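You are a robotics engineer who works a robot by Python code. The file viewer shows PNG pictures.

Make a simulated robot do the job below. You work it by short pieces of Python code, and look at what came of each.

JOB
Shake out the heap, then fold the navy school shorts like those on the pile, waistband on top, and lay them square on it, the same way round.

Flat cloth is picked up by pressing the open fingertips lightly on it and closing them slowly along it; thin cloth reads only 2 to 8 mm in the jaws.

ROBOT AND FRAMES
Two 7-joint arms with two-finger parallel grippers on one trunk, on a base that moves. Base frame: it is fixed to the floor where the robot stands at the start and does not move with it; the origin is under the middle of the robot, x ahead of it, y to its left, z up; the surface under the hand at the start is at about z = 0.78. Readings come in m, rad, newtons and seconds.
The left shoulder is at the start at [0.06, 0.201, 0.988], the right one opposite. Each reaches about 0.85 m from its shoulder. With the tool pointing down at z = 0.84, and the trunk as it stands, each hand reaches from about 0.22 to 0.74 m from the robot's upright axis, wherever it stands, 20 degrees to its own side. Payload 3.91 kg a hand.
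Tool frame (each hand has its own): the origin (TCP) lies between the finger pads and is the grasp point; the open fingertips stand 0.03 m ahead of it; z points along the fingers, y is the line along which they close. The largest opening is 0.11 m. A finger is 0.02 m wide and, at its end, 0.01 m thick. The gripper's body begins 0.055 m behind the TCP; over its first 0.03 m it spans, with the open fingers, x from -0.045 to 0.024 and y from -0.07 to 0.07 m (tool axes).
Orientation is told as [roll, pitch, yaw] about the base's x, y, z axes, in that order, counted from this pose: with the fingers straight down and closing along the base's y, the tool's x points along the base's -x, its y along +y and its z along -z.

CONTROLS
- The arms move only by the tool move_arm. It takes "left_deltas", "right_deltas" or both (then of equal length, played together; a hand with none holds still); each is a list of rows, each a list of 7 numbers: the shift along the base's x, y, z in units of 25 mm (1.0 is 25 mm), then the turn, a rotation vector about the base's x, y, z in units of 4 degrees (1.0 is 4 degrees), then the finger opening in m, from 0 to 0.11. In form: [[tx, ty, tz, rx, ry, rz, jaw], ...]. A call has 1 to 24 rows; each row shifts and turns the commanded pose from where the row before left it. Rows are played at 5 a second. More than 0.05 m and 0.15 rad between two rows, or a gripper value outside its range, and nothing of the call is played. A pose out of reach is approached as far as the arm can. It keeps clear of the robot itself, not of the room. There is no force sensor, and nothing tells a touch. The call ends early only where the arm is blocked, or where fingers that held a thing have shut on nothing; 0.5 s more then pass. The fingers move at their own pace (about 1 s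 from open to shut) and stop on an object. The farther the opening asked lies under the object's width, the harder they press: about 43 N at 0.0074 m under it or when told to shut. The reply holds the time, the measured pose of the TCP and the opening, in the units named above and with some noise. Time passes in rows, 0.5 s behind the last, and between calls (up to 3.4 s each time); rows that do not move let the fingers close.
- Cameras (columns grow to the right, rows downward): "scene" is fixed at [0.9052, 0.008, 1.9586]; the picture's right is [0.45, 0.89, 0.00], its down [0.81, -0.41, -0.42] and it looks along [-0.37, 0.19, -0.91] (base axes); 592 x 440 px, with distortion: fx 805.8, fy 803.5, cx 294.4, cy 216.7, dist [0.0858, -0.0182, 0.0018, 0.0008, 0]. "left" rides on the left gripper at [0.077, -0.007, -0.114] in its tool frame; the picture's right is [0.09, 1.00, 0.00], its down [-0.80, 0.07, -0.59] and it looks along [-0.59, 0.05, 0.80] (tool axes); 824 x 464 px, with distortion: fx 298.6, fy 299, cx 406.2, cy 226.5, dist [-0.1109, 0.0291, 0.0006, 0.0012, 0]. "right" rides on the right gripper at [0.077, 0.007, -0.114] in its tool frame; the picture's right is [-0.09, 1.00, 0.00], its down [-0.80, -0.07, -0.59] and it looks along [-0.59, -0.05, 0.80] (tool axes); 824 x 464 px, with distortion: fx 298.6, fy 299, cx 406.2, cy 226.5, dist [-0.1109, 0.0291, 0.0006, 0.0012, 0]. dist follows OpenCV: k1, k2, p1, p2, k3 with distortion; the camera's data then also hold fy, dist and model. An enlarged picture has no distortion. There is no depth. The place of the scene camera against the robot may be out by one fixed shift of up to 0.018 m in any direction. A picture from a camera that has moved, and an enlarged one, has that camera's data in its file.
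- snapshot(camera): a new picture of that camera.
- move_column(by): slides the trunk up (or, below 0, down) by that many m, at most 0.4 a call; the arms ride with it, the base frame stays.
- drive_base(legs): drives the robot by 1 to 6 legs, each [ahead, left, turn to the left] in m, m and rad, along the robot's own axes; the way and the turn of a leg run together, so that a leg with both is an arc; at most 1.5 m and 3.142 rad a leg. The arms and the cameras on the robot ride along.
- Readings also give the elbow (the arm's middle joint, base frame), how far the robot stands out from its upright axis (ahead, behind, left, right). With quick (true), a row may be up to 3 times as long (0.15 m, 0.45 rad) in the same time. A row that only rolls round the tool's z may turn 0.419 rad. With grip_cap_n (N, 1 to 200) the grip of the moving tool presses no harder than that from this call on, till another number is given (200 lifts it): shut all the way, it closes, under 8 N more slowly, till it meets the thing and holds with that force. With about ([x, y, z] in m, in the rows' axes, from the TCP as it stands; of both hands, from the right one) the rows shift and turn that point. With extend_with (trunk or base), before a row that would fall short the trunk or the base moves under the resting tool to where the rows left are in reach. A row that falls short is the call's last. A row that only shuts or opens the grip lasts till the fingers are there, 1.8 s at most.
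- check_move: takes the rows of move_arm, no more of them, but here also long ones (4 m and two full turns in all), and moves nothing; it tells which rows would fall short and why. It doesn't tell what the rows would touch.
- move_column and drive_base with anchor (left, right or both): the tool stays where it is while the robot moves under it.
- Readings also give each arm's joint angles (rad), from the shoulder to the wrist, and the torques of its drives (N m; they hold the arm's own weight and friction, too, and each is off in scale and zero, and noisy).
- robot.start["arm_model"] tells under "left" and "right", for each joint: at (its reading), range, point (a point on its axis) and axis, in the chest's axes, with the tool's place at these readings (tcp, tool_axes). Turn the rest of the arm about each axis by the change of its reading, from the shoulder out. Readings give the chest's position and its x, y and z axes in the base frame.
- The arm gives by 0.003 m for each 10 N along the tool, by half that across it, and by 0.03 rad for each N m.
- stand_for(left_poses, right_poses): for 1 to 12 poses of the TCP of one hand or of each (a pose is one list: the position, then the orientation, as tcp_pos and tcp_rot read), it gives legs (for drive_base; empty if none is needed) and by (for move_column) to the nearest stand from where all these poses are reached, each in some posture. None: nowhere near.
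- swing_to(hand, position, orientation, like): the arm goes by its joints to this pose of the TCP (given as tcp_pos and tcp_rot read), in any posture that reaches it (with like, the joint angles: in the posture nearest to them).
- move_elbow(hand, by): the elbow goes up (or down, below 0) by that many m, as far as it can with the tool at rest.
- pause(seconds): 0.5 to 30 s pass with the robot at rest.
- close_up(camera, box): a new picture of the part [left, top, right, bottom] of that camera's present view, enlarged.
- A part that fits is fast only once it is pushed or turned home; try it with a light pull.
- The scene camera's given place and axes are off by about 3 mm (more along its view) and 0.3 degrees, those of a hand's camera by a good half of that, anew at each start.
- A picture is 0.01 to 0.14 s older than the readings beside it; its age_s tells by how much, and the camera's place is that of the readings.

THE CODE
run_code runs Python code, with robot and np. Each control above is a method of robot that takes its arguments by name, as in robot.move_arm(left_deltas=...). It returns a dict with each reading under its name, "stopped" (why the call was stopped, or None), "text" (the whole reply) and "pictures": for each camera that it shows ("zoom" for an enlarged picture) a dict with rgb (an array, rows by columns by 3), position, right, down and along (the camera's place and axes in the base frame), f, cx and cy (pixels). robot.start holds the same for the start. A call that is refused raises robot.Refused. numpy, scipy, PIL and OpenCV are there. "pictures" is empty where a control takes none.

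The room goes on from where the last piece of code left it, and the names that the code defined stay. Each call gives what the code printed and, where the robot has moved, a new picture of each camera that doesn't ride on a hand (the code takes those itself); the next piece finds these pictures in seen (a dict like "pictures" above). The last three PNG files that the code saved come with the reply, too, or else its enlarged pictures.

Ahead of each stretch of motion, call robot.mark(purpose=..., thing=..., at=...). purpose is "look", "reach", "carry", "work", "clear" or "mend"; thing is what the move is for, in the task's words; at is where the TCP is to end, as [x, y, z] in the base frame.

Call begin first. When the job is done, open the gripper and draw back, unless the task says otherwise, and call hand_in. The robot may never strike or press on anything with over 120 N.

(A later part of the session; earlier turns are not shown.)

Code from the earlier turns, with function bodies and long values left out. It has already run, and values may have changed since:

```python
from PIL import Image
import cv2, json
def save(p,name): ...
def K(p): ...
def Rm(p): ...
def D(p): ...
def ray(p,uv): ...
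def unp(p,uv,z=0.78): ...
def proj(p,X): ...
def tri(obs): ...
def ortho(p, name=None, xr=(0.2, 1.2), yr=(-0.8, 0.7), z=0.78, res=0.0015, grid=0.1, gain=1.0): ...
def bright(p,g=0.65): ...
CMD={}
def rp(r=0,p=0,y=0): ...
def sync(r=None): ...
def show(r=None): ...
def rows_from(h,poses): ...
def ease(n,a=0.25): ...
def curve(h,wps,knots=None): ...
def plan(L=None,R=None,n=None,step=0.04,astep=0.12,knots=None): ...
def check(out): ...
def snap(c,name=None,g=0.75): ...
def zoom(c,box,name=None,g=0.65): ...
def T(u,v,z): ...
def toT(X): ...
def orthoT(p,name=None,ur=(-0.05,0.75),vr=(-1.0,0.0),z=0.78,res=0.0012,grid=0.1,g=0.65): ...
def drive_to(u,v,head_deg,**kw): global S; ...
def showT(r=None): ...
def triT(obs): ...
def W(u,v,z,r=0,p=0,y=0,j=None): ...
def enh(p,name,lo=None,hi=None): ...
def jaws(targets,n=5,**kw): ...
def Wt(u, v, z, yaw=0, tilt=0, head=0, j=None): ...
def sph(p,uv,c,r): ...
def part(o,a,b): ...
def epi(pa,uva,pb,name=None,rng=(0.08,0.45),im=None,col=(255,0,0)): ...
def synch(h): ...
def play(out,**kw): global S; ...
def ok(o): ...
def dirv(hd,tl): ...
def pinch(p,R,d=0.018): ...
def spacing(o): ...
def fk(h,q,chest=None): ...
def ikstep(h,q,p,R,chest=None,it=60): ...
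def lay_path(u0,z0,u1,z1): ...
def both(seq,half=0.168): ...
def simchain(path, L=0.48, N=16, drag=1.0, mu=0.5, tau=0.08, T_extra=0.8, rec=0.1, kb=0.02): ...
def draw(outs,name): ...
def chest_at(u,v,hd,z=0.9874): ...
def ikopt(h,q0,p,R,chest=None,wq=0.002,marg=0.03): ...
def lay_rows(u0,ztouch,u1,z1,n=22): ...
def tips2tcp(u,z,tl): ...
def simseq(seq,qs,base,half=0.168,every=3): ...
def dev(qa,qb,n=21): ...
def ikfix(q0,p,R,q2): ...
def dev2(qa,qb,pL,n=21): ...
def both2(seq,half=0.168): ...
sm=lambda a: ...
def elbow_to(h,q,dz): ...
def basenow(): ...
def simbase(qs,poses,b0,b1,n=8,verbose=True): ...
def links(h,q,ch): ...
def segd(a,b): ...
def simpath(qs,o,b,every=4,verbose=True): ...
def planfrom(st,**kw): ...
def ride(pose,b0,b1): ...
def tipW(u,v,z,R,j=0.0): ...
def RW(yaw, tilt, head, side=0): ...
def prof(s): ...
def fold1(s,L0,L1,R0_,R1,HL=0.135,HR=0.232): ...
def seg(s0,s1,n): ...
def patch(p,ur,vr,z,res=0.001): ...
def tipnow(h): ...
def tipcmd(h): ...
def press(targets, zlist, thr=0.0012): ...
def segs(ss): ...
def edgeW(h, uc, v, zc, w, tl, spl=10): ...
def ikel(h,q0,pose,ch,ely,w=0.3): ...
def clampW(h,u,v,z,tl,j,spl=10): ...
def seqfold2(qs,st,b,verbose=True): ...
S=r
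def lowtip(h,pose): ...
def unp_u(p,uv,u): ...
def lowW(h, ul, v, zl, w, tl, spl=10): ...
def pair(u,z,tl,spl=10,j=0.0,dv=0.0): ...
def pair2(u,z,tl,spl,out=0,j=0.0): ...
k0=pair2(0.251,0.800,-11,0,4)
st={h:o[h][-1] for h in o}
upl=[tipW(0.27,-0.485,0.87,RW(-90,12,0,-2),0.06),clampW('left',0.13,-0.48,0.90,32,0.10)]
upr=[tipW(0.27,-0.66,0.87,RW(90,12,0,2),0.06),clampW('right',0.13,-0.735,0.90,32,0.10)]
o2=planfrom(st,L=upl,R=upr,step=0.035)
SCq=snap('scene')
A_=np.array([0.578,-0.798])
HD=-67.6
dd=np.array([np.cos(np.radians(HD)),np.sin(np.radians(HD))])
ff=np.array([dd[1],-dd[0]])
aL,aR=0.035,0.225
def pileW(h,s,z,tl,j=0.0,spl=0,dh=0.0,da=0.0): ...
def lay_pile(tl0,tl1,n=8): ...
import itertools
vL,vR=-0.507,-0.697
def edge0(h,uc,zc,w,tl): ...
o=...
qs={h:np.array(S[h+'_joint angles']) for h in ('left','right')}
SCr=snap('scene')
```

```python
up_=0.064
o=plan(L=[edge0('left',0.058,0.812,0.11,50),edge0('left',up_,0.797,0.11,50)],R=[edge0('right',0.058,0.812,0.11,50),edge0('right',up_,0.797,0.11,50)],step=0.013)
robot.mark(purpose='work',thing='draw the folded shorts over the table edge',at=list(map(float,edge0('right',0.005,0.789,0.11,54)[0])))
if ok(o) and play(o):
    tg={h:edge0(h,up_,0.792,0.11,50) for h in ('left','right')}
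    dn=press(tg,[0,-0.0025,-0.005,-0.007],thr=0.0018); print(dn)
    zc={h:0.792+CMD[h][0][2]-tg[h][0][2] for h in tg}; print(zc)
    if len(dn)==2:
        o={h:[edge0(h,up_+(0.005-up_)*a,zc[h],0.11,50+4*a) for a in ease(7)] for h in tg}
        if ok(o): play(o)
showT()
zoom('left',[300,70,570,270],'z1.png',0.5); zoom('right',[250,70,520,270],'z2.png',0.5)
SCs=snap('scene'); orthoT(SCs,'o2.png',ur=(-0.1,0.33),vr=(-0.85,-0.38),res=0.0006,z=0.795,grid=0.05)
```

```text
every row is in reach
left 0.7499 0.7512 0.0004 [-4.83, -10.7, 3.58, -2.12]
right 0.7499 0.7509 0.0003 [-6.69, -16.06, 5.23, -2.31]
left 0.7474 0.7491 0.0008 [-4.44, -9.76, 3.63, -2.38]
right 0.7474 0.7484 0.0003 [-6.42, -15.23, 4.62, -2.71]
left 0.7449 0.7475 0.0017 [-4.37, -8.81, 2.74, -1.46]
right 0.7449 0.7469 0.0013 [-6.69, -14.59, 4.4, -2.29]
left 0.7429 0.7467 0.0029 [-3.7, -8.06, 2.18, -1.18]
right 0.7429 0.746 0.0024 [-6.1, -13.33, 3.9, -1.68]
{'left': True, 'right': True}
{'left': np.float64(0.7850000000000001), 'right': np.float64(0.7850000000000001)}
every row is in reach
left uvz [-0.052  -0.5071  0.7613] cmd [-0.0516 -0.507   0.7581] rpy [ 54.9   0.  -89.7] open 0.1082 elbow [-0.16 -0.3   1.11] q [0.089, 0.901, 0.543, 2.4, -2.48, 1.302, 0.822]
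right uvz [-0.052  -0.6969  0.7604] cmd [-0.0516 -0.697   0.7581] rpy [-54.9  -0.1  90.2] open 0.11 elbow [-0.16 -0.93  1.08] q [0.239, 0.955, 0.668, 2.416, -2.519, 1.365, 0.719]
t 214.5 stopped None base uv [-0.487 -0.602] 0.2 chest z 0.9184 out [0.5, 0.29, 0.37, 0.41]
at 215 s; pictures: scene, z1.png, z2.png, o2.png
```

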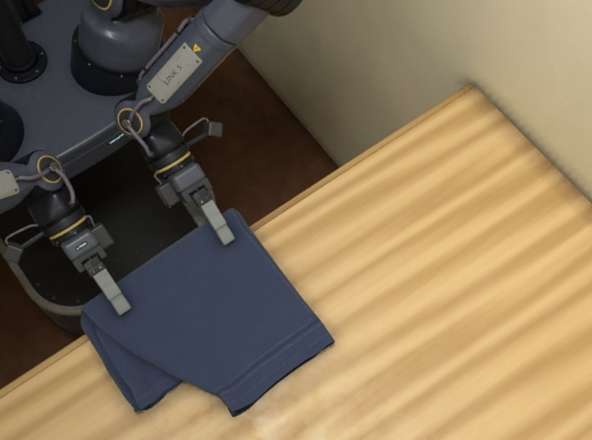

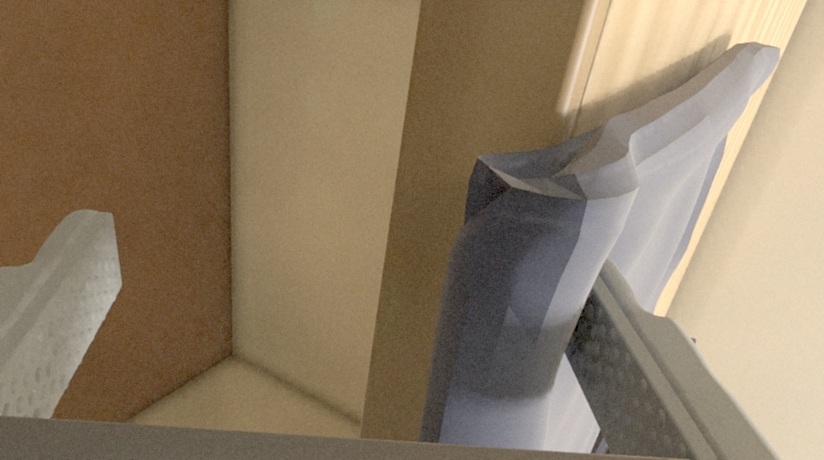

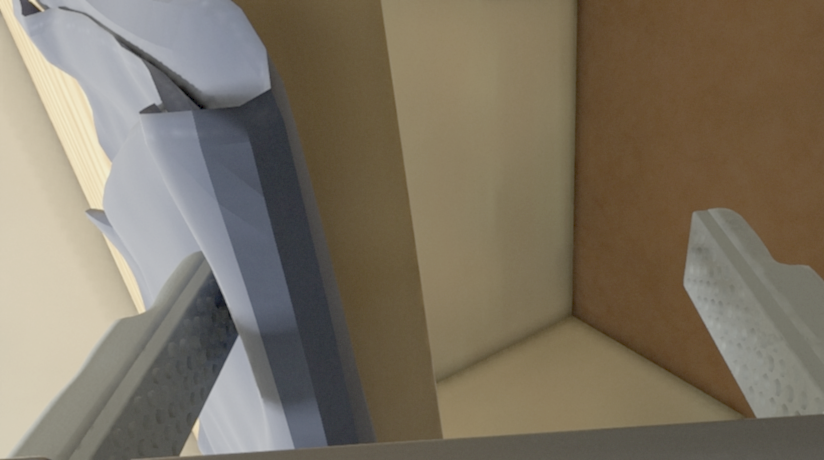

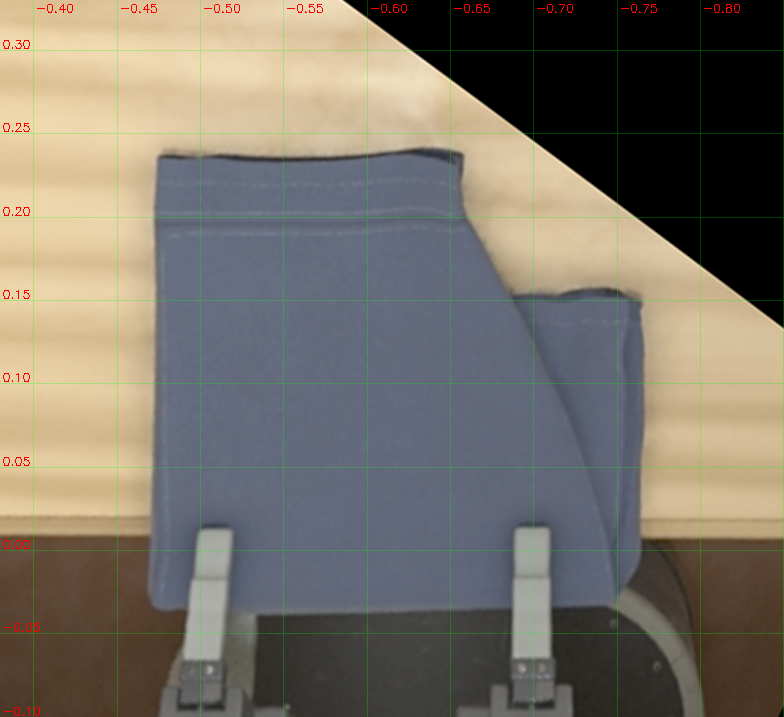

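```python
keys=[(-0.052,0.708,0.105,55),(-0.040,0.720,0.097,57),(-0.028,0.732,0.087,59),(-0.017,0.744,0.076,61),(-0.011,0.757,0.066,62),(-0.011,0.770,0.056,62),(-0.011,0.781,0.046,62),(-0.011,0.784,0.036,62),(-0.011,0.785,0.026,62),(-0.011,0.786,0.017,62),(-0.011,0.787,0.009,62)]
o={h:[lowW(h,k[0],v,k[1],k[2],k[3],spl=0) for k in keys] for h,v in (('left',vL),('right',vR))}
for h in o: p,R,_=o[h][-1]; o[h]+=[(p,R,0.0)]*3
robot.mark(purpose='reach',thing='folded shorts, at the cross fold',at=list(map(float,o['right'][-1][0])))
if ok(o): play(o,grip_cap_n=28)
showT(); print(tipnow('left'),tipnow('right'))
zoom('left',[300,70,540,270],'z1.png',0.5); zoom('right',[270,70,510,270],'z2.png',0.5)
SCt=snap('scene'); orthoT(SCt,'o2.png',ur=(-0.1,0.33),vr=(-0.85,-0.38),res=0.0006,z=0.795,grid=0.05)
```

```text
every row is in reach
left uvz [-0.037  -0.5067  0.8061] cmd [-0.0354 -0.507   0.8051] rpy [ 62.    0.  -90.1] open 0.0081 elbow [-0.19 -0.3   1.13] q [0.073, 0.798, 0.569, 2.407, -2.494, 1.316, 0.813]
right uvz [-0.0372 -0.697   0.8065] cmd [-0.0354 -0.697   0.8051] rpy [-61.9  -0.   90. ] open 0.009 elbow [-0.18 -0.93  1.11] q [0.232, 0.855, 0.723, 2.421, -2.517, 1.388, 0.707]
t 219.2 stopped None base uv [-0.487 -0.602] 0.2 chest z 0.9179 out [0.48, 0.29, 0.38, 0.41]
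[-0.01049772 -0.50675815  0.79201309] [-0.01072704 -0.69703766  0.79236015]
at 219 s; pictures: scene, z1.png, z2.png, o2.png
```

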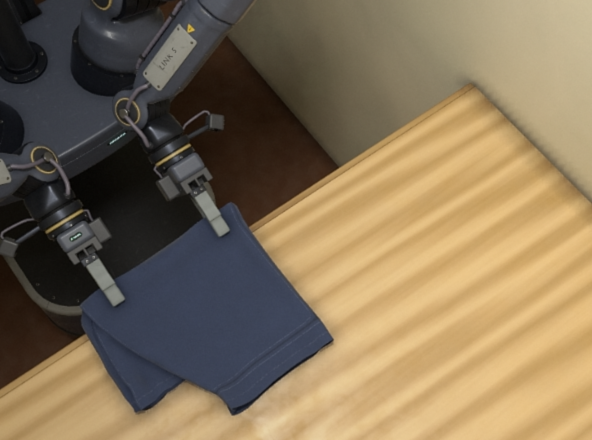

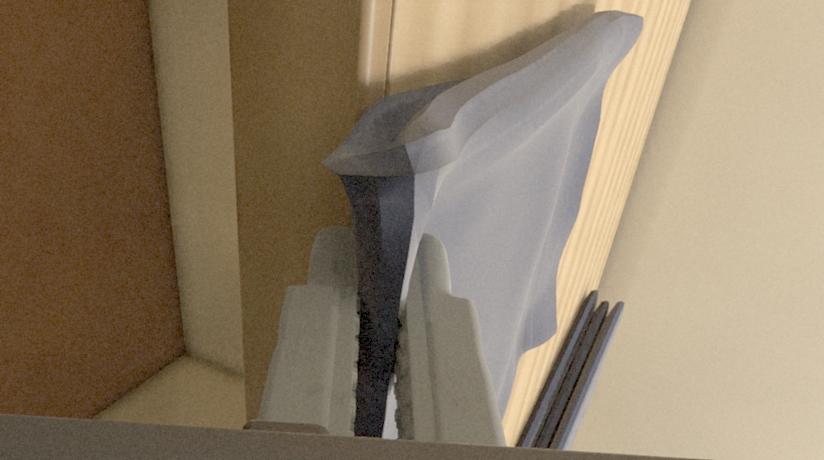

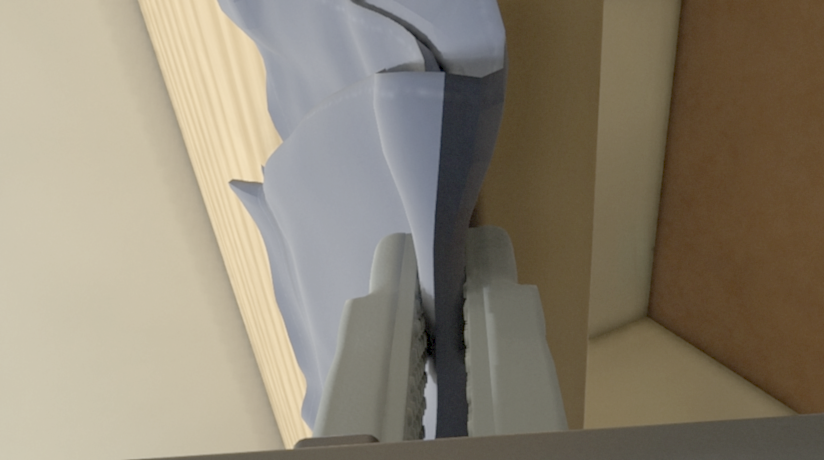

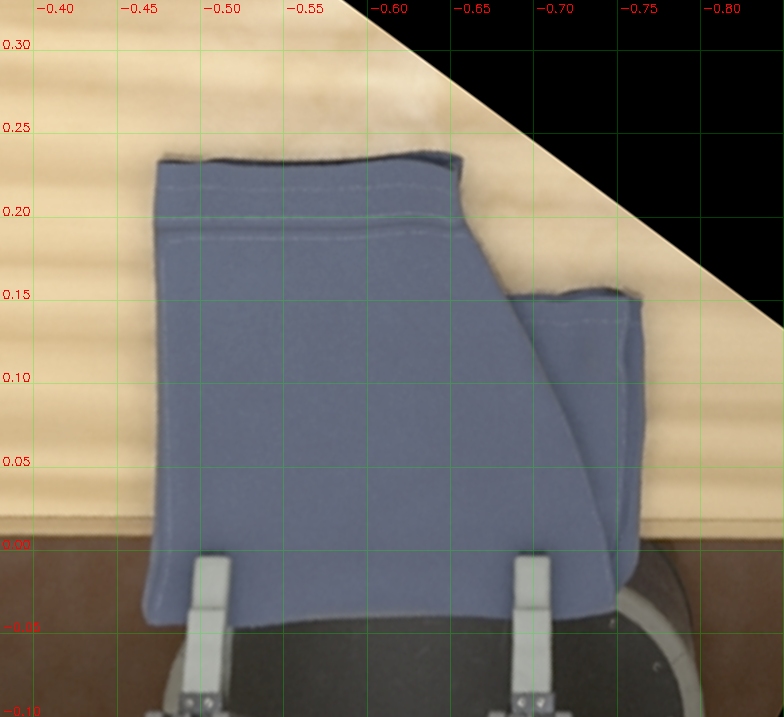

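```python
aL,aR=0.037,0.227
def rel(pose,bfrom,bto): return ride(pose,bfrom,bto)
b0=basenow(); qs0={h:np.array(S[h+'_joint angles']) for h in ('left','right')}
bup=b0.copy(); bup[3]+=0.22
def lay_rows_pile():
    # (s, z of tips, tilt)
    return [(0.285,1.085,62),(0.285,1.072,62),(0.279,1.060,62),(0.264,1.048,62),(0.242,1.033,62),(0.217,1.012,61),(0.192,0.989,61),(0.167,0.966,60),(0.142,0.943,60),(0.117,0.919,59),(0.094,0.896,59),(0.073,0.874,58),(0.055,0.856,58),(0.041,0.845,58),(0.033,0.840,58)]
for bp in ([-0.15,-0.76,-32],[-0.15,-0.74,-34],[-0.14,-0.72,-33],[-0.14,-0.78,-28]):
    bp=bp+[bup[3]]; print('=====',bp)
    # carry pose: 12 cm short of the start of the laying, given at the pile stand and mapped back to this stand
    car={h:pileW(h,0.22,1.105,55,da=0.11,dh=12) for h in ('left','right')}
    mid=(car['left'][0]+car['right'][0])/2
    lift={h:[tipW(0.03,v,0.885,RW(-90*sg,55,0),0.0)] for h,v,sg in (('left',vL,1),('right',vR,-1))}
    o=plan(L=lift['left'],R=lift['right'],step=0.025); qs=simpath(qs0,o,b0,verbose=False)
    st={h:ride(o[h][-1],b0,bp) for h in o}; print([toT(st[h][0]).round(2) for h in st])
    Lk=links('right',qs['right'],chest_at(*bp)); print('right elbow after drive',toT(Lk[0][1]).round(2))
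    r0=lay_rows_pile()[0]
    o=planfrom(st,L=[pileW('left',*r0)],R=[pileW('right',*r0)],step=0.02); qs=simpath(qs,o,bp,every=99)
    o={h:[pileW(h,*r_) for r_ in lay_rows_pile()] for h in ('left','right')}; qs=simpath(qs,o,bp,every=99)
```

```text
===== [-0.15, -0.76, -32, np.float64(1.1379000000000001)]
max err 0.0001 arm gap (np.float64(0.09), 0, (2, 2)) left elbow v max -0.283 right elbow v min -0.947
[array([ 0.32, -0.94,  1.12]), array([ 0.22, -1.1 ,  1.12])]
right elbow after drive [-0.14 -1.17  1.4 ]
0 [('left', [0.11, 0.45, 0.66, 2.16, -1.98, 0.84, 0.32]), ('right', [0.26, 0.54, 0.89, 2.16, -1.98, 1.0, 0.28])]
21 [('left', [0.01, 1.2, -0.32, 0.53, -2.15, -0.75, 0.27]), ('right', [-0.37, 1.38, 0.61, 0.73, -2.0, 1.43, 0.09])]
max err 0.0002 arm gap (np.float64(0.044), 21, (1, 1)) left elbow v max -0.595 right elbow v min -1.174
0 [('left', [0.01, 1.2, -0.32, 0.53, -2.15, -0.75, 0.27]), ('right', [-0.37, 1.38, 0.61, 0.73, -2.0, 1.43, 0.09])]
14 [('left', [0.6, 1.1, 0.06, 1.36, -1.76, -0.63, -0.94]), ('right', [-0.59, 1.82, 0.62, 0.88, -2.01, 1.63, 0.69])]
max err 0.0002 arm gap (np.float64(0.044), 0, (1, 1)) left elbow v max -0.573 right elbow v min -1.05
===== [-0.15, -0.74, -34, np.float64(1.1379000000000001)]
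max err 0.0001 arm gap (np.float64(0.09), 0, (2, 2)) left elbow v max -0.283 right elbow v min -0.947
[array([ 0.31, -0.94,  1.12]), array([ 0.2 , -1.09,  1.12])]
right elbow after drive [-0.16 -1.15  1.4 ]
0 [('left', [0.11, 0.45, 0.66, 2.16, -1.98, 0.84, 0.32]), ('right', [0.26, 0.55, 0.89, 2.16, -1.98, 1.0, 0.28])]
21 [('left', [0.01, 1.21, -0.35, 0.5, -2.13, -0.74, 0.3]), ('right', [-0.38, 1.41, 0.62, 0.66, -2.01, 1.39, 0.04])]
max err 0.0002 arm gap (np.float64(0.045), 21, (1, 1)) left elbow v max -0.588 right elbow v min -1.156
0 [('left', [0.01, 1.21, -0.35, 0.5, -2.13, -0.74, 0.3]), ('right', [-0.38, 1.41, 0.62, 0.66, -2.01, 1.39, 0.04])]
14 [('left', [0.6, 1.1, 0.05, 1.37, -1.7, -0.61, -0.98]), ('right', [-0.58, 1.82, 0.61, 0.9, -2.03, 1.61, 0.68])]
max err 0.0001 arm gap (np.float64(0.045), 0, (1, 1)) left elbow v max -0.57 right elbow v min -1.033
===== [-0.14, -0.72, -33, np.float64(1.1379000000000001)]
max err 0.0001 arm gap (np.float64(0.09), 0, (2, 2)) left elbow v max -0.283 right elbow v min -0.947
[array([ 0.32, -0.91,  1.12]), array([ 0.22, -1.07,  1.12])]
right elbow after drive [-0.14 -1.13  1.4 ]
0 [('left', [0.11, 0.45, 0.66, 2.16, -1.98, 0.84, 0.32]), ('right', [0.26, 0.54, 0.89, 2.16, -1.98, 1.0, 0.28])]
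21 [('left', [-0.05, 1.26, -0.42, 0.46, -2.09, -0.74, 0.34]), ('right', [-0.31, 1.35, 0.62, 0.77, -2.01, 1.38, 0.08])]
max err 0.0002 arm gap (np.float64(0.047), 21, (1, 1)) left elbow v max -0.564 right elbow v min -1.136
0 [('left', [-0.05, 1.26, -0.42, 0.46, -2.09, -0.74, 0.34]), ('right', [-0.31, 1.35, 0.62, 0.77, -2.01, 1.38, 0.08])]
14 [('left', [0.5, 1.11, -0.0, 1.39, -1.59, -0.61, -1.03]), ('right', [-0.51, 1.77, 0.6, 1.02, -2.04, 1.62, 0.73])]
max err 0.0002 arm gap (np.float64(0.047), 0, (1, 1)) left elbow v max -0.569 right elbow v min -1.036
===== [-0.14, -0.78, -28, np.float64(1.1379000000000001)]
max err 0.0001 arm gap (np.float64(0.09), 0, (2, 2)) left elbow v max -0.283 right elbow v min -0.947
[array([ 0.34, -0.93,  1.12]), array([ 0.25, -1.1 ,  1.12])]
right elbow after drive [-0.11 -1.19  1.4 ]
0 [('left', [0.11, 0.45, 0.66, 2.16, -1.98, 0.84, 0.32]), ('right', [0.26, 0.54, 0.89, 2.16, -1.98, 1.0, 0.28])]
20 [('left', [-0.05, 1.2, -0.31, 0.57, -2.14, -0.75, 0.24]), ('right', [-0.3, 1.29, 0.61, 0.91, -1.99, 1.5, 0.19])]
max err 0.0002 arm gap (np.float64(0.043), 20, (1, 1)) left elbow v max -0.593 right elbow v min -1.191
0 [('left', [-0.05, 1.2, -0.31, 0.57, -2.14, -0.75, 0.24]), ('right', [-0.3, 1.29, 0.61, 0.91, -1.99, 1.5, 0.19])]
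14 [('left', [0.54, 1.11, 0.04, 1.36, -1.78, -0.64, -0.94]), ('right', [-0.56, 1.8, 0.61, 0.96, -1.98, 1.69, 0.76])]
max err 0.0002 arm gap (np.float64(0.043), 0, (1, 1)) left elbow v max -0.577 right elbow v min -1.081
at 219 s; pictures: none, as the robot has not moved
```

```python
lift={h:[tipW(0.03,v,0.885,RW(-90*sg,55,0),0.0)] for h,v,sg in (('left',vL,1),('right',vR,-1))}
o=plan(L=lift['left'],R=lift['right'],step=0.022)
goal=list(map(float,pileW('left',0.033,0.84,58)[0]))
robot.mark(purpose='carry',thing='folded shorts onto the pile',at=goal)
if ok(o) and play(o):
    r=robot.move_column(by=0.22); S=r; sync(r)
showT()
snap('left','l1.png',0.6); snap('right','r1.png',0.6)
```

```text
every row is in reach
left uvz [ 0.0041 -0.5069  1.1215] cmd [ 0.0041 -0.5069  1.1215] rpy [ 55.2  -0.  -90. ] open 0.0081 elbow [-0.28 -0.28  1.42] q [0.099, 0.452, 0.695, 2.185, -1.97, 0.89, 0.349]
right uvz [ 0.0037 -0.6969  1.1224] cmd [ 0.0037 -0.6969  1.1224] rpy [-55.2   0.   90. ] open 0.009 elbow [-0.27 -0.95  1.4 ] q [0.291, 0.508, 0.913, 2.197, -1.986, 0.983, 0.29]
t 224.6 stopped None base uv [-0.487 -0.602] 0.2 chest z 1.1384 out [0.52, 0.29, 0.4, 0.42]
at 225 s; pictures: scene, l1.png, r1.png
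```

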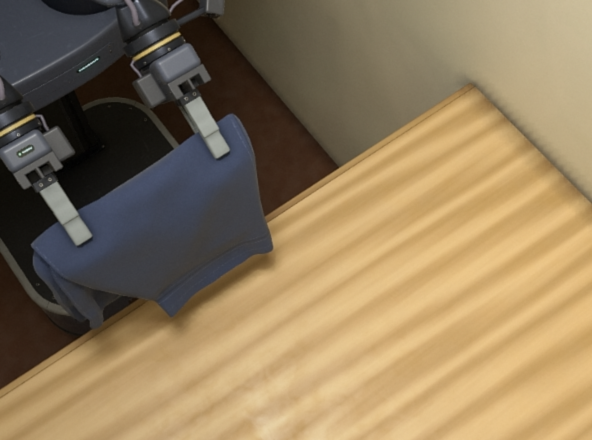

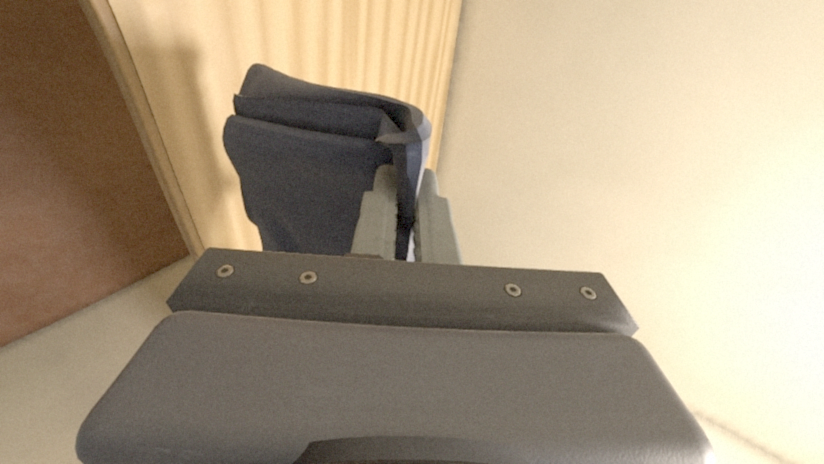

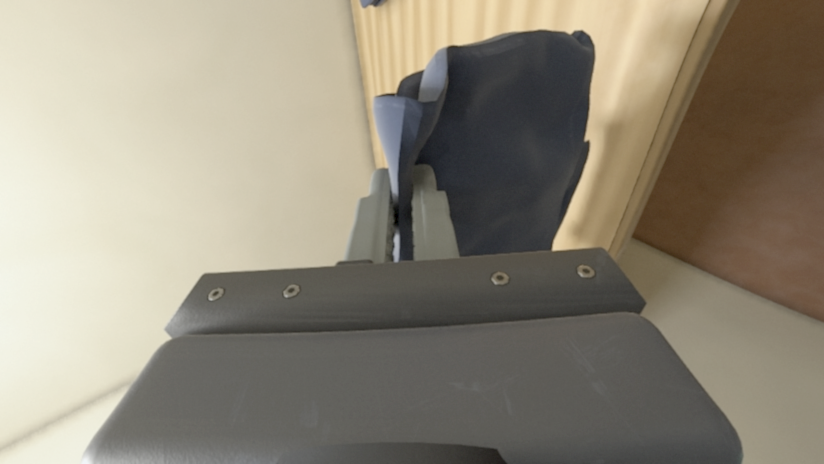

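```python
SCu=snap('scene'); PLu=snap('left'); PRu=snap('right')
ZLu=zoom('left',[200,45,360,175],'z1.png',0.5); ZSu=zoom('scene',[130,195,300,330],'z2.png',0.5)
print(triT([(PLu,(256,65)),(SCu,(272,250))]),tipnow('left'))
robot.mark(purpose='carry',thing='folded shorts onto the pile',at=goal)
r=drive_to(-0.14,-0.735,-33); showT()
PLv=snap('left','l1.png',0.6)
```

```text
(array([ 0.0903, -0.4811,  0.872 ]), [[0.1, -0.4], [-0.3, 0.1]]) [ 0.02870909 -0.50689743  1.1043682 ]
leg [ 0.37531281 -0.02977825] -0.5789163864626845
left uvz [ 0.3202 -0.918   1.1221] cmd [ 0.3202 -0.918   1.1221] rpy [  55.1    0.  -122.6] open 0.0081 elbow [ 0.2  -0.57  1.42] q [0.096, 0.445, 0.698, 2.19, -1.962, 0.892, 0.349]
right uvz [ 0.2185 -1.0773  1.1221] cmd [ 0.2185 -1.0773  1.1221] rpy [-55.1  -0.   57.4] open 0.0087 elbow [-0.14 -1.14  1.4 ] q [0.29, 0.504, 0.916, 2.201, -1.983, 0.983, 0.29]
t 229.1 stopped None base uv [-0.142 -0.731] -32.1 chest z 1.1385 out [0.52, 0.29, 0.39, 0.42]
at 229 s; pictures: scene, z1.png, z2.png, l1.png
```

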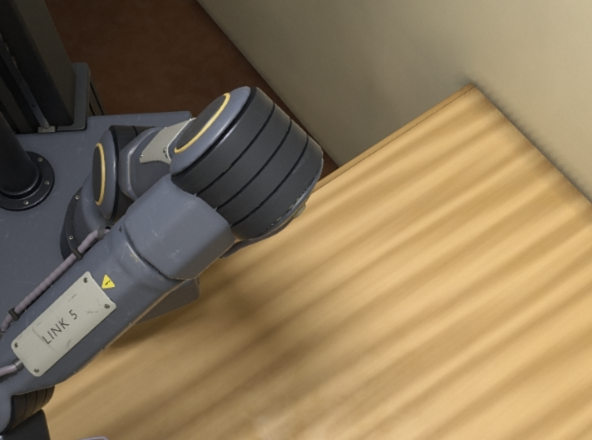

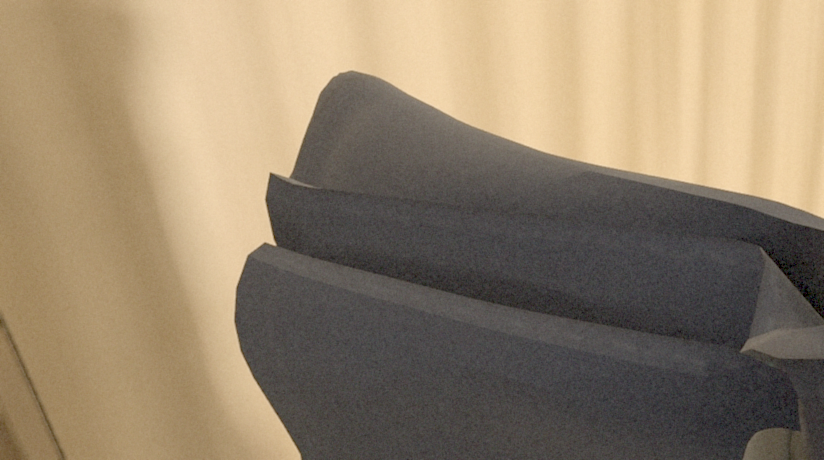

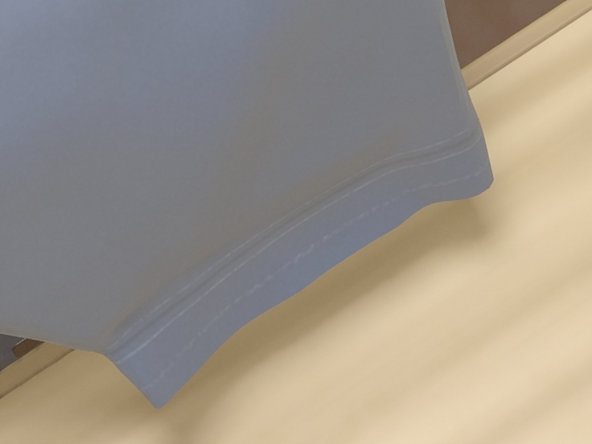

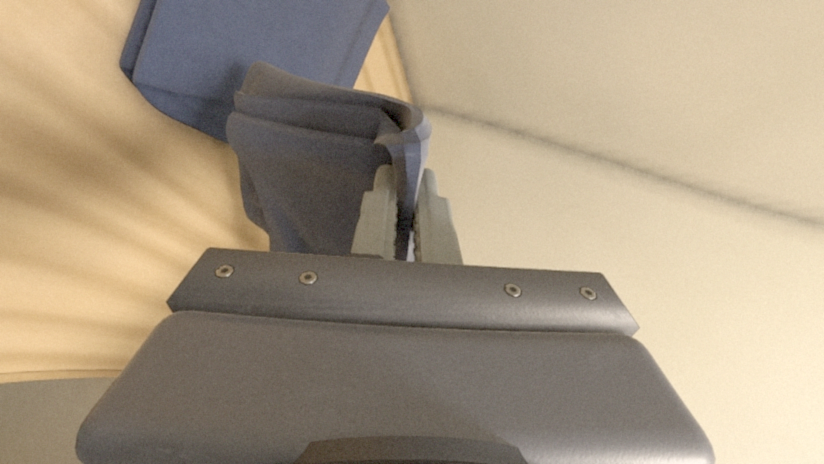

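```python
PLv=snap('left'); PRv=snap('right','r1.png',0.6)
im=orthoT(PLv,'o1.png',ur=(0.25,0.72),vr=(-1.18,-0.76),res=0.0007,z=0.818,grid=0.05,g=0.55)
print('C',toT(unp(PLv,[(131,79)],0.818)).round(3),'E',toT(unp(PLv,[(389,8)],0.818)).round(3))
o=plan(L=[pileW('left',0.215,1.095,58)],R=[pileW('right',0.215,1.095,58)],step=0.025,astep=0.08); print(len(o['left']),spacing(o))
qs={h:np.array(S[h+'_joint angles']) for h in ('left','right')}; simpath(qs,o,basenow(),every=99); ok(o)
```

```text
C [[ 0.319 -0.896  0.818]] E [[ 0.681 -1.042  0.818]]
15 [0.188, 0.187, 0.185, 0.183, 0.182, 0.181, 0.181, 0.181, 0.181, 0.182, 0.184, 0.186, 0.188, 0.189, 0.19]
0 [('left', [0.12, 0.47, 0.68, 2.15, -1.99, 0.85, 0.32]), ('right', [0.27, 0.55, 0.9, 2.16, -1.98, 1.01, 0.29])]
14 [('left', [0.48, 1.22, 1.2, 0.87, -0.98, 0.7, -2.08]), ('right', [-0.37, 1.28, 0.65, 0.93, -1.92, 1.53, 0.17])]
max err 0.0002 arm gap (np.float64(0.08), 14, (1, 1)) left elbow v max -0.552 right elbow v min -1.145
every row is in reach
at 232 s; pictures: scene, r1.png, o1.png
```

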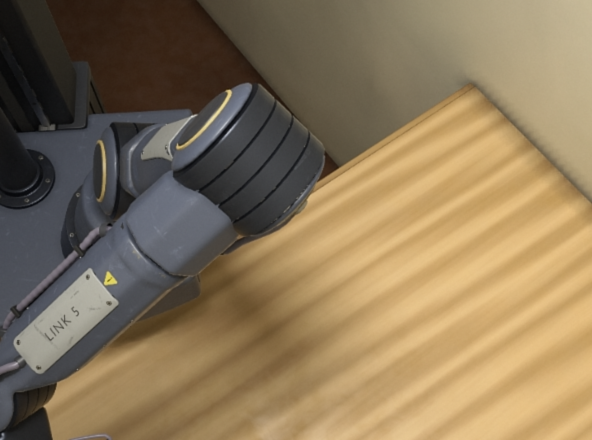

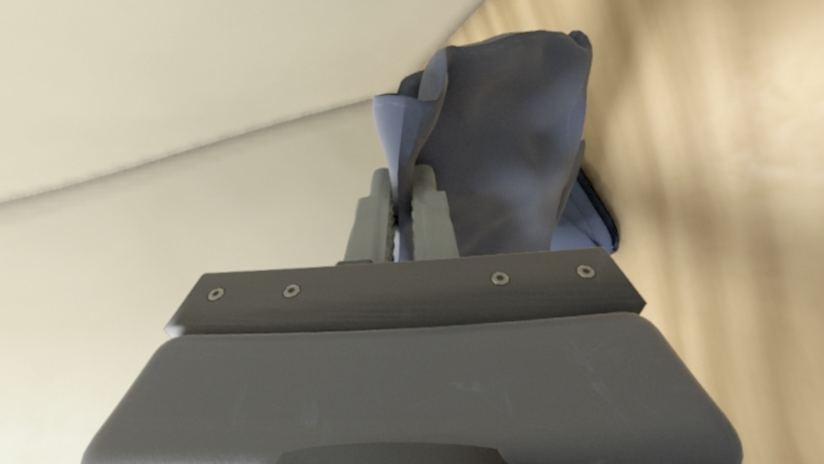

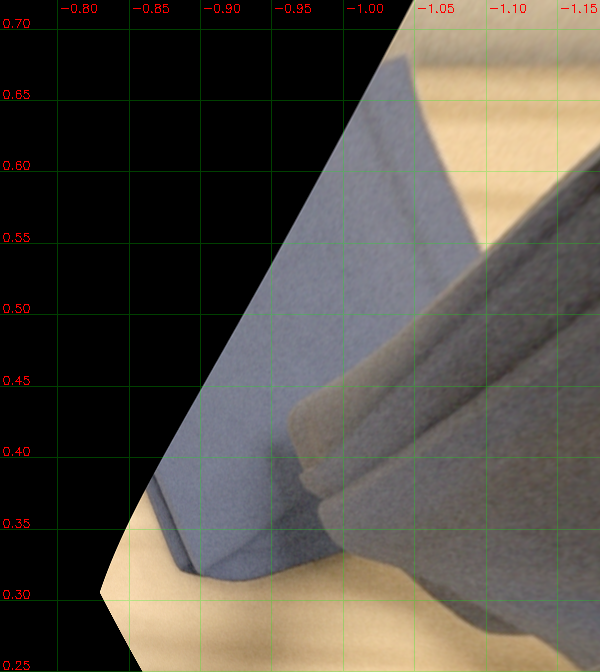

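```python
o=plan(L=[pileW('left',0.226,1.085,58)],R=[pileW('right',0.226,1.085,58)],step=0.025,astep=0.08)
robot.mark(purpose='carry',thing='folded shorts onto the pile',at=goal)
if ok(o): play(o)
showT()
PLw=snap('left','l1.png',0.6); PRw=snap('right','r1.png',0.6)
rows=[(0.226,1.068,58),(0.222,1.054,58),(0.210,1.040,58),(0.191,1.022,58),(0.170,1.000,58),(0.149,0.977,58),(0.129,0.954,58),(0.110,0.931,58),(0.092,0.908,58),(0.075,0.887,58),(0.059,0.868,58),(0.046,0.853,58),(0.037,0.844,58),(0.033,0.840,58)]
olay={h:[pileW(h,*r_) for r_ in rows] for h in ('left','right')}
qs={h:np.array(S[h+'_joint angles']) for h in ('left','right')}; simpath(qs,olay,basenow(),every=99); ok(olay)
```

```text
every row is in reach
left uvz [ 0.6201 -0.9975  1.1017] cmd [ 0.6202 -0.9975  1.1009] rpy [ 5.820e+01 -1.000e-01 -1.572e+02] open 0.0081 elbow [ 0.35 -0.6   1.2 ] q [0.466, 1.227, 1.173, 0.859, -0.97, 0.667, -2.066]
right uvz [ 0.4439 -1.0699  1.1011] cmd [ 0.4446 -1.0699  1.1009] rpy [-58.3   0.1  22.6] open 0.0087 elbow [ 0.09 -1.03  1.27] q [-0.354, 1.271, 0.625, 0.951, -1.916, 1.496, 0.178]
t 236.7 stopped None base uv [-0.14  -0.726] -32.5 chest z 1.1379 out [0.82, 0.29, 0.44, 0.29]
0 [('left', [0.47, 1.27, 1.17, 0.84, -0.97, 0.66, -2.1]), ('right', [-0.34, 1.31, 0.62, 0.94, -1.93, 1.48, 0.19])]
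13 [('left', [1.11, 1.5, 1.14, 1.39, -1.08, 0.35, -2.37]), ('right', [-0.53, 1.76, 0.56, 1.02, -1.99, 1.61, 0.75])]
max err 0.0002 arm gap (np.float64(0.081), 0, (1, 1)) left elbow v max -0.421 right elbow v min -1.032
every row is in reach
at 238 s; pictures: scene, l1.png, r1.png
```

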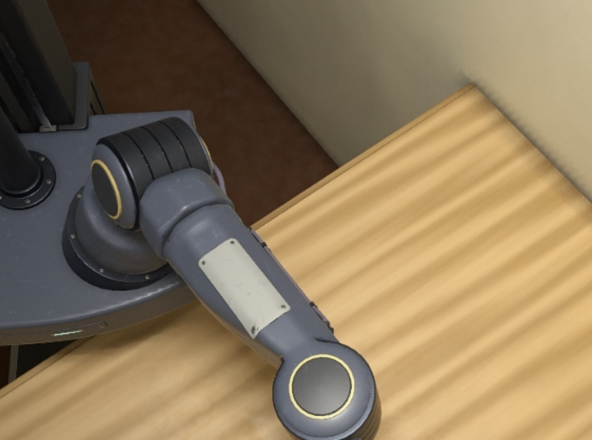

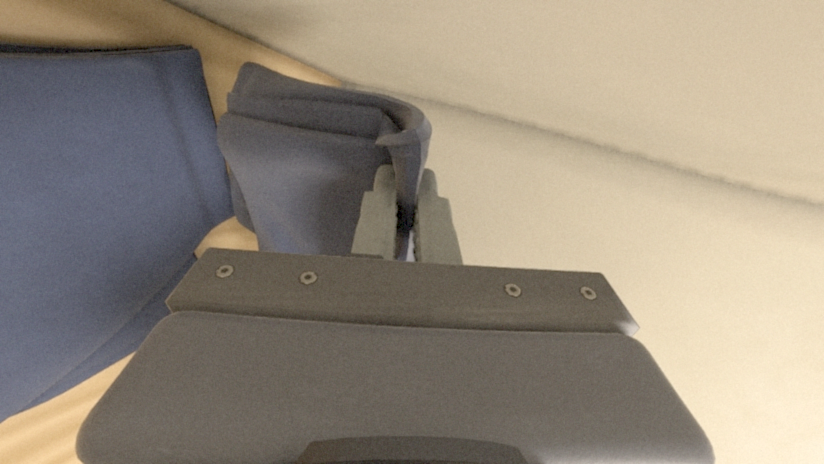

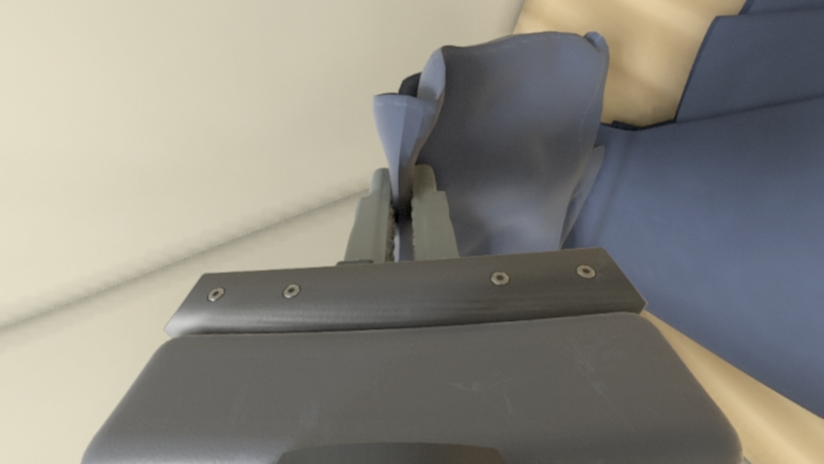

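```python
rows=[(0.236,1.074,58),(0.243,1.058,58),(0.243,1.040,58),(0.236,1.020,58),(0.220,0.999,58),(0.200,0.977,58),(0.179,0.956,58),(0.157,0.936,58),(0.135,0.916,58),(0.113,0.897,58),(0.092,0.879,58),(0.073,0.863,58),(0.057,0.851,58),(0.044,0.844,58),(0.036,0.840,58)]
olay={h:[pileW(h,*r_) for r_ in rows] for h in ('left','right')}
robot.mark(purpose='carry',thing='folded shorts onto the pile',at=goal)
if ok(olay): play(olay)
showT()
PLx=snap('left','l1.png',0.6); PRx=snap('right','r1.png',0.6)
```

```text
every row is in reach
left uvz [ 0.5467 -0.8211  0.8573] cmd [ 0.5478 -0.8219  0.8559] rpy [ 5.840e+01 -1.000e-01 -1.576e+02] open 0.0081 elbow [ 0.3  -0.42  1.06] q [1.117, 1.496, 1.145, 1.398, -1.065, 0.342, -2.384]
right uvz [ 0.3707 -0.8938  0.8564] cmd [ 0.3722 -0.8943  0.8559] rpy [-58.5   0.1  22.7] open 0.0087 elbow [ 0.14 -0.94  1.14] q [-0.525, 1.756, 0.567, 1.028, -2.011, 1.62, 0.75]
t 241.2 stopped None base uv [-0.14  -0.726] -32.5 chest z 1.139 out [0.66, 0.29, 0.56, 0.29]
at 241 s; pictures: scene, l1.png, r1.png
```

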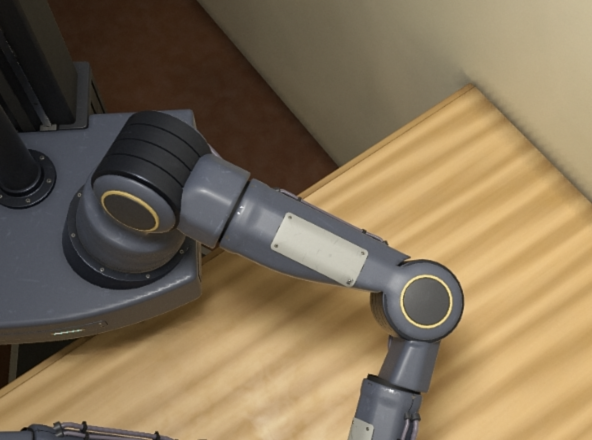

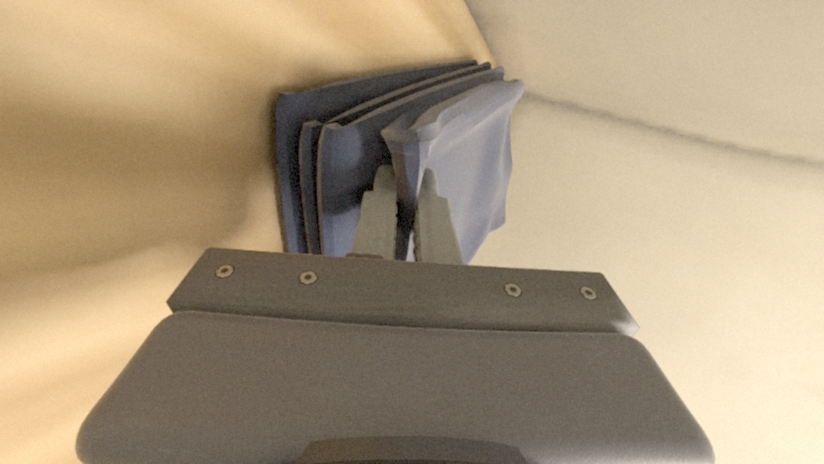

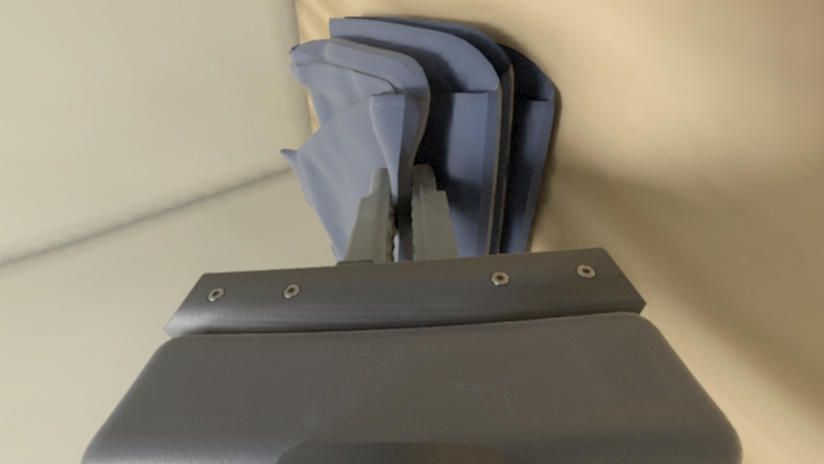

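```python
ZLx=zoom('left',[260,45,540,265],'z1.png',0.5); ZRx=zoom('right',[270,5,570,265],'z2.png',0.5)
def toP(X):
    t=toT(X); q=t[...,:2]-A_; return np.stack([q@dd,q@ff,t[...,2]],-1)
def fromP(s,a,z): p=A_+dd*s+ff*a; return T(p[0],p[1],z)
def overlay(p,name,z=0.818):
    im=np.ascontiguousarray(bright(p,0.5))
    poly=[(0.578,-0.798),(0.681,-1.043),(0.502,-1.113),(0.487,-1.08),(0.456,-1.056),(0.383,-1.085),(0.36,-1.078),(0.315,-0.92),(0.319,-0.899)]
    uv=proj(p,[T(a,b,z) for a,b in poly])
    for q in uv: cv2.circle(im,(int(q[0]),int(q[1])),3,(255,0,0),-1)
    Image.fromarray(im).save(name)
overlay(ZLx,'z1.png'); overlay(ZRx,'z2.png')
```

```text
at 241 s; pictures: z1.png, z2.png
```

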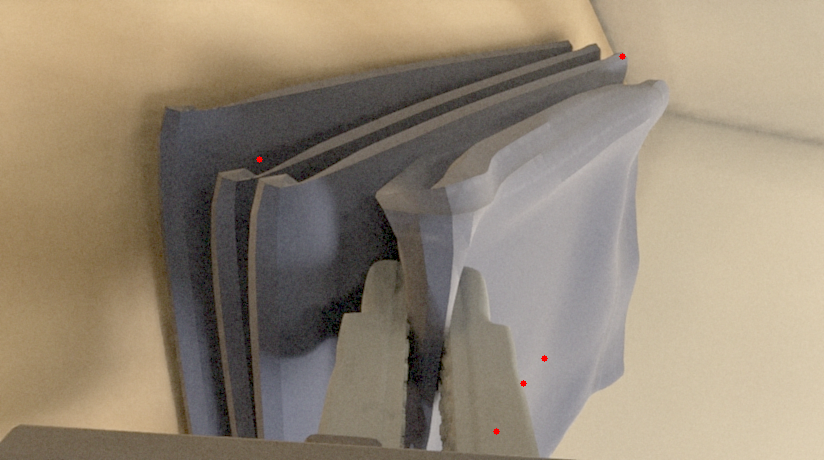

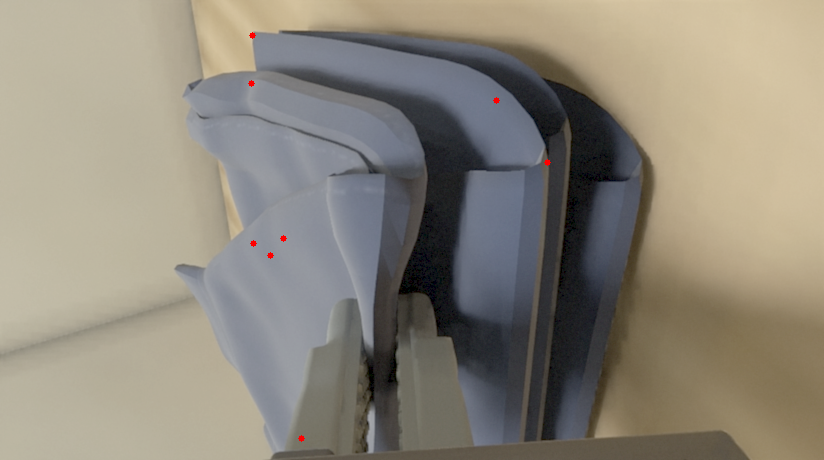

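```python
def triP(obs):
    X,e=tri(obs); return toP(X).round(4),[x.tolist() for x in e]
print('waist outer',triP([(ZLx,(622,378)),(ZRx,(177,268))]))
print('waist centre',triP([(ZLx,(662,83)),(ZRx,(266,426))]))
print('pile E',toP(T(0.502,-1.113,0.818)).round(3),'B',toP(T(0.681,-1.043,0.818)).round(3),'C',toP(T(0.319,-0.899,0.818)).round(3),'D1',toP(T(0.383,-1.085,0.818)).round(3),'D2',toP(T(0.36,-1.078,0.818)).round(3))
for z in (0.812,0.815,0.818):
    print(z,'pile A',toP(unp(ZLx,[(258,178)],z)).round(3),'pile C',toP(unp(ZRx,[(546,162)],z)).round(3))
for z in (0.82,0.83,0.84):
    print(z,'our hem corner',toP(unp(ZRx,[(184,93)],z)).round(3),'side',toP(unp(ZRx,[(255,72),(400,110)],z)).round(3).tolist(),'centre edge',toP(unp(ZLx,[(600,90),(520,125)],z)).round(3).tolist())
print(toP(T(*tipnow('left'))).round(4),toP(T(*tipnow('right'))).round(4))
```

```text
waist outer (array([0.2675, 0.1857, 0.8727]), [[0.2, 0.1], [0.2, 0.0]])
waist centre (array([0.29  , 0.01  , 0.8395]), [[4.5, 0.7], [2.5, -0.7]])
pile E [0.262 0.19  0.818] B [ 0.266 -0.002  0.818] C [-0.005  0.278  0.818] D1 [0.191 0.29  0.818] D2 [0.176 0.308 0.818]
0.812 pile A [[0.005 0.006 0.812]] pile C [[0.001 0.276 0.812]]
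0.815 pile A [[0.002 0.005 0.815]] pile C [[-0.002  0.277  0.815]]
0.818 pile A [[-0.001  0.004  0.818]] pile C [[-0.005  0.278  0.818]]
0.82 our hem corner [[0.339 0.281 0.82 ]] side [[0.176, 0.295, 0.82], [0.053, 0.286, 0.82]] centre edge [[0.231, 0.01, 0.82], [0.135, 0.013, 0.82]]
0.83 our hem corner [[0.292 0.284 0.83 ]] side [[0.147, 0.296, 0.83], [0.037, 0.288, 0.83]] centre edge [[0.196, 0.005, 0.83], [0.11, 0.007, 0.83]]
0.84 our hem corner [[0.245 0.286 0.84 ]] side [[0.118, 0.297, 0.84], [0.021, 0.29, 0.84]] centre edge [[0.161, -0.0, 0.84], [0.085, 0.001, 0.84]]
[0.035  0.0378 0.8416] [0.0352 0.2281 0.8407]
at 241 s; pictures: none, as the robot has not moved
```

```python
def pileLow(h,s,zl,w,tl):
    # pose from the lower finger's pad corner
    p,R,_=pileW(h,s,zl,tl); up=R.apply([0,1.0 if h=='left' else -1.0,0]); return (p+up*w/2,R,w)
o={h:[] for h in ('left','right')}
for h in o:
    o[h].append(pileW(h,0.034,0.8345,59,0.0))
    for (s,zl,w,tl) in [(0.032,0.8305,0.016,59),(0.032,0.8305,0.026,59),(0.032,0.8305,0.032,59),(0.027,0.8305,0.036,59),(0.016,0.830,0.038,59),(0.002,0.8295,0.04,59),(-0.014,0.828,0.04,59),(-0.03,0.83,0.04,58),(-0.045,0.84,0.04,56)]:
        o[h].append(pileLow(h,s,zl,w,tl))
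o['left'][1]=(o['left'][0][0],o['left'][0][1],0.016); o['right'][1]=(o['right'][0][0],o['right'][0][1],0.016)
st={h:o[h][-1] for h in o}
gl=tipW(0.40,-0.68,0.97,RW(-135,35,-45),0.06); gr=tipW(0.36,-0.95,0.99,RW(100,42,-30),0.05)
o2=planfrom(st,L=[pileW('left',-0.06,0.89,48,0.05),gl],R=[pileW('right',-0.05,0.90,50,0.045),gr],knots=[0,0.3,1],step=0.03,astep=0.13)
oall={h:o[h]+o2[h] for h in o}; print(len(oall['left']))
qs={h:np.array(S[h+'_joint angles']) for h in ('left','right')}; simpath(qs,oall,basenow(),every=99); ok(oall)
```

```text
27
0 [('left', [1.12, 1.53, 1.16, 1.38, -1.07, 0.35, -2.42]), ('right', [-0.53, 1.78, 0.56, 1.0, -2.02, 1.61, 0.75])]
26 [('left', [1.12, 0.34, 0.68, 2.23, -1.06, 0.07, -1.39]), ('right', [-0.15, 1.12, 0.76, 1.71, -1.91, 1.17, -0.49])]
max err 0.0002 arm gap (np.float64(0.083), 10, (1, 1)) left elbow v max -0.366 right elbow v min -1.095
every row is in reach
at 241 s; pictures: scene
```

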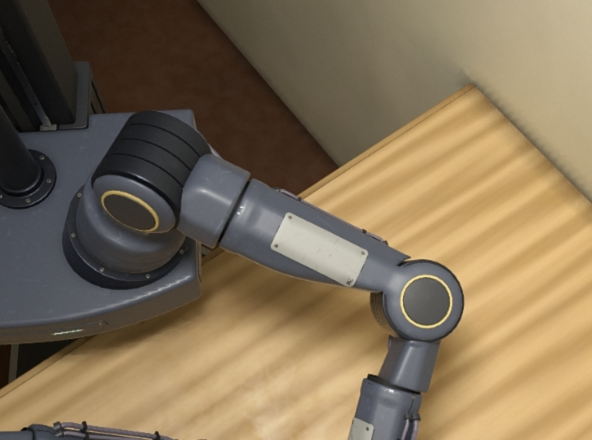

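```python
gl=pileW('left',-0.03,1.03,38,0.05,da=-0.03); gr=pileW('right',-0.02,1.03,38,0.05,da=0.035)
o2=planfrom(st,L=[pileW('left',-0.055,0.89,50,0.05),gl],R=[pileW('right',-0.055,0.89,50,0.05),gr],knots=[0,0.3,1],step=0.03,astep=0.13)
oall={h:o[h]+o2[h] for h in o}; print(len(oall['left']))
robot.mark(purpose='clear',thing='folded shorts on the pile',at=list(map(float,gl[0])))
if ok(oall): play(oall,grip_cap_n=200)
showT()
PLy=snap('left','l1.png',0.6); PRy=snap('right','r1.png',0.6)
```

```text
21
every row is in reach
left uvz [ 0.5534 -0.7546  1.0536] cmd [ 0.5531 -0.7559  1.0536] rpy [ 3.820e+01 -1.000e-01 -1.577e+02] open 0.0502 elbow [ 0.28 -0.42  1.25] q [1.051, 0.918, 1.213, 1.412, -0.887, 0.857, -2.1]
right uvz [ 0.32   -0.8616  1.0544] cmd [ 0.3211 -0.8623  1.0536] rpy [-38.2   0.   22.7] open 0.0508 elbow [ 0.1  -1.    1.29] q [-0.485, 1.253, 0.836, 1.34, -1.573, 1.716, 0.6]
t 246.9 stopped None base uv [-0.14  -0.726] -32.5 chest z 1.1381 out [0.64, 0.29, 0.56, 0.29]
at 247 s; pictures: scene, l1.png, r1.png
```

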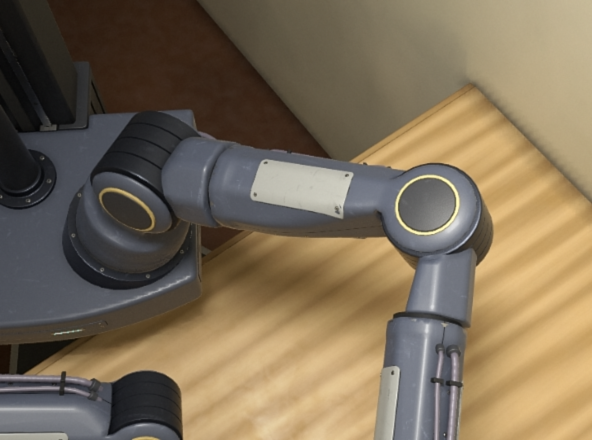

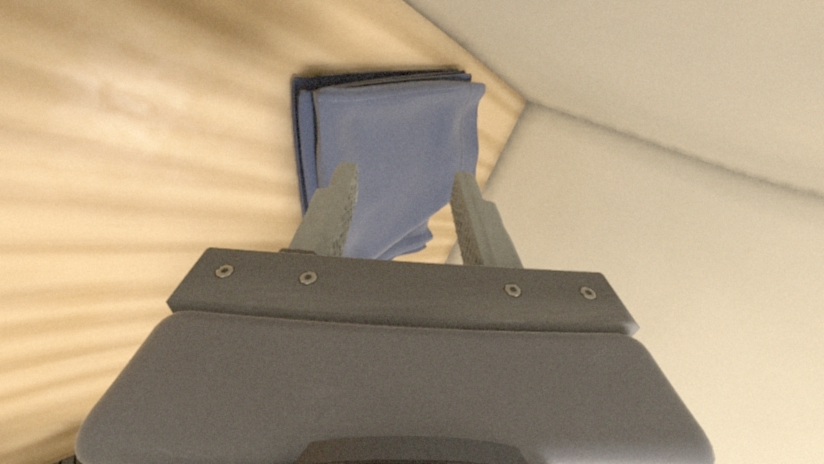

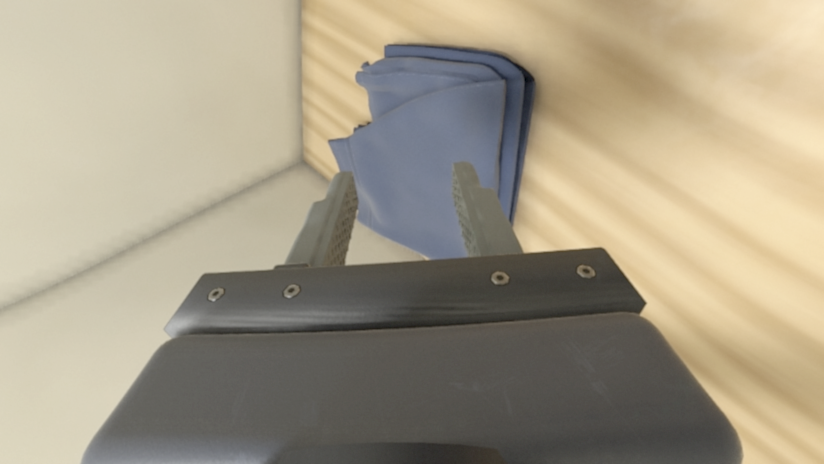

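```python
ZLy=zoom('left',[270,55,510,270],'z1.png',0.55); ZRy=zoom('right',[310,30,560,265],'z2.png',0.55)
ZRy2=zoom('right',[320,45,440,180],'z3.png',0.55)
```

```text
at 247 s; pictures: z1.png, z2.png, z3.png
```

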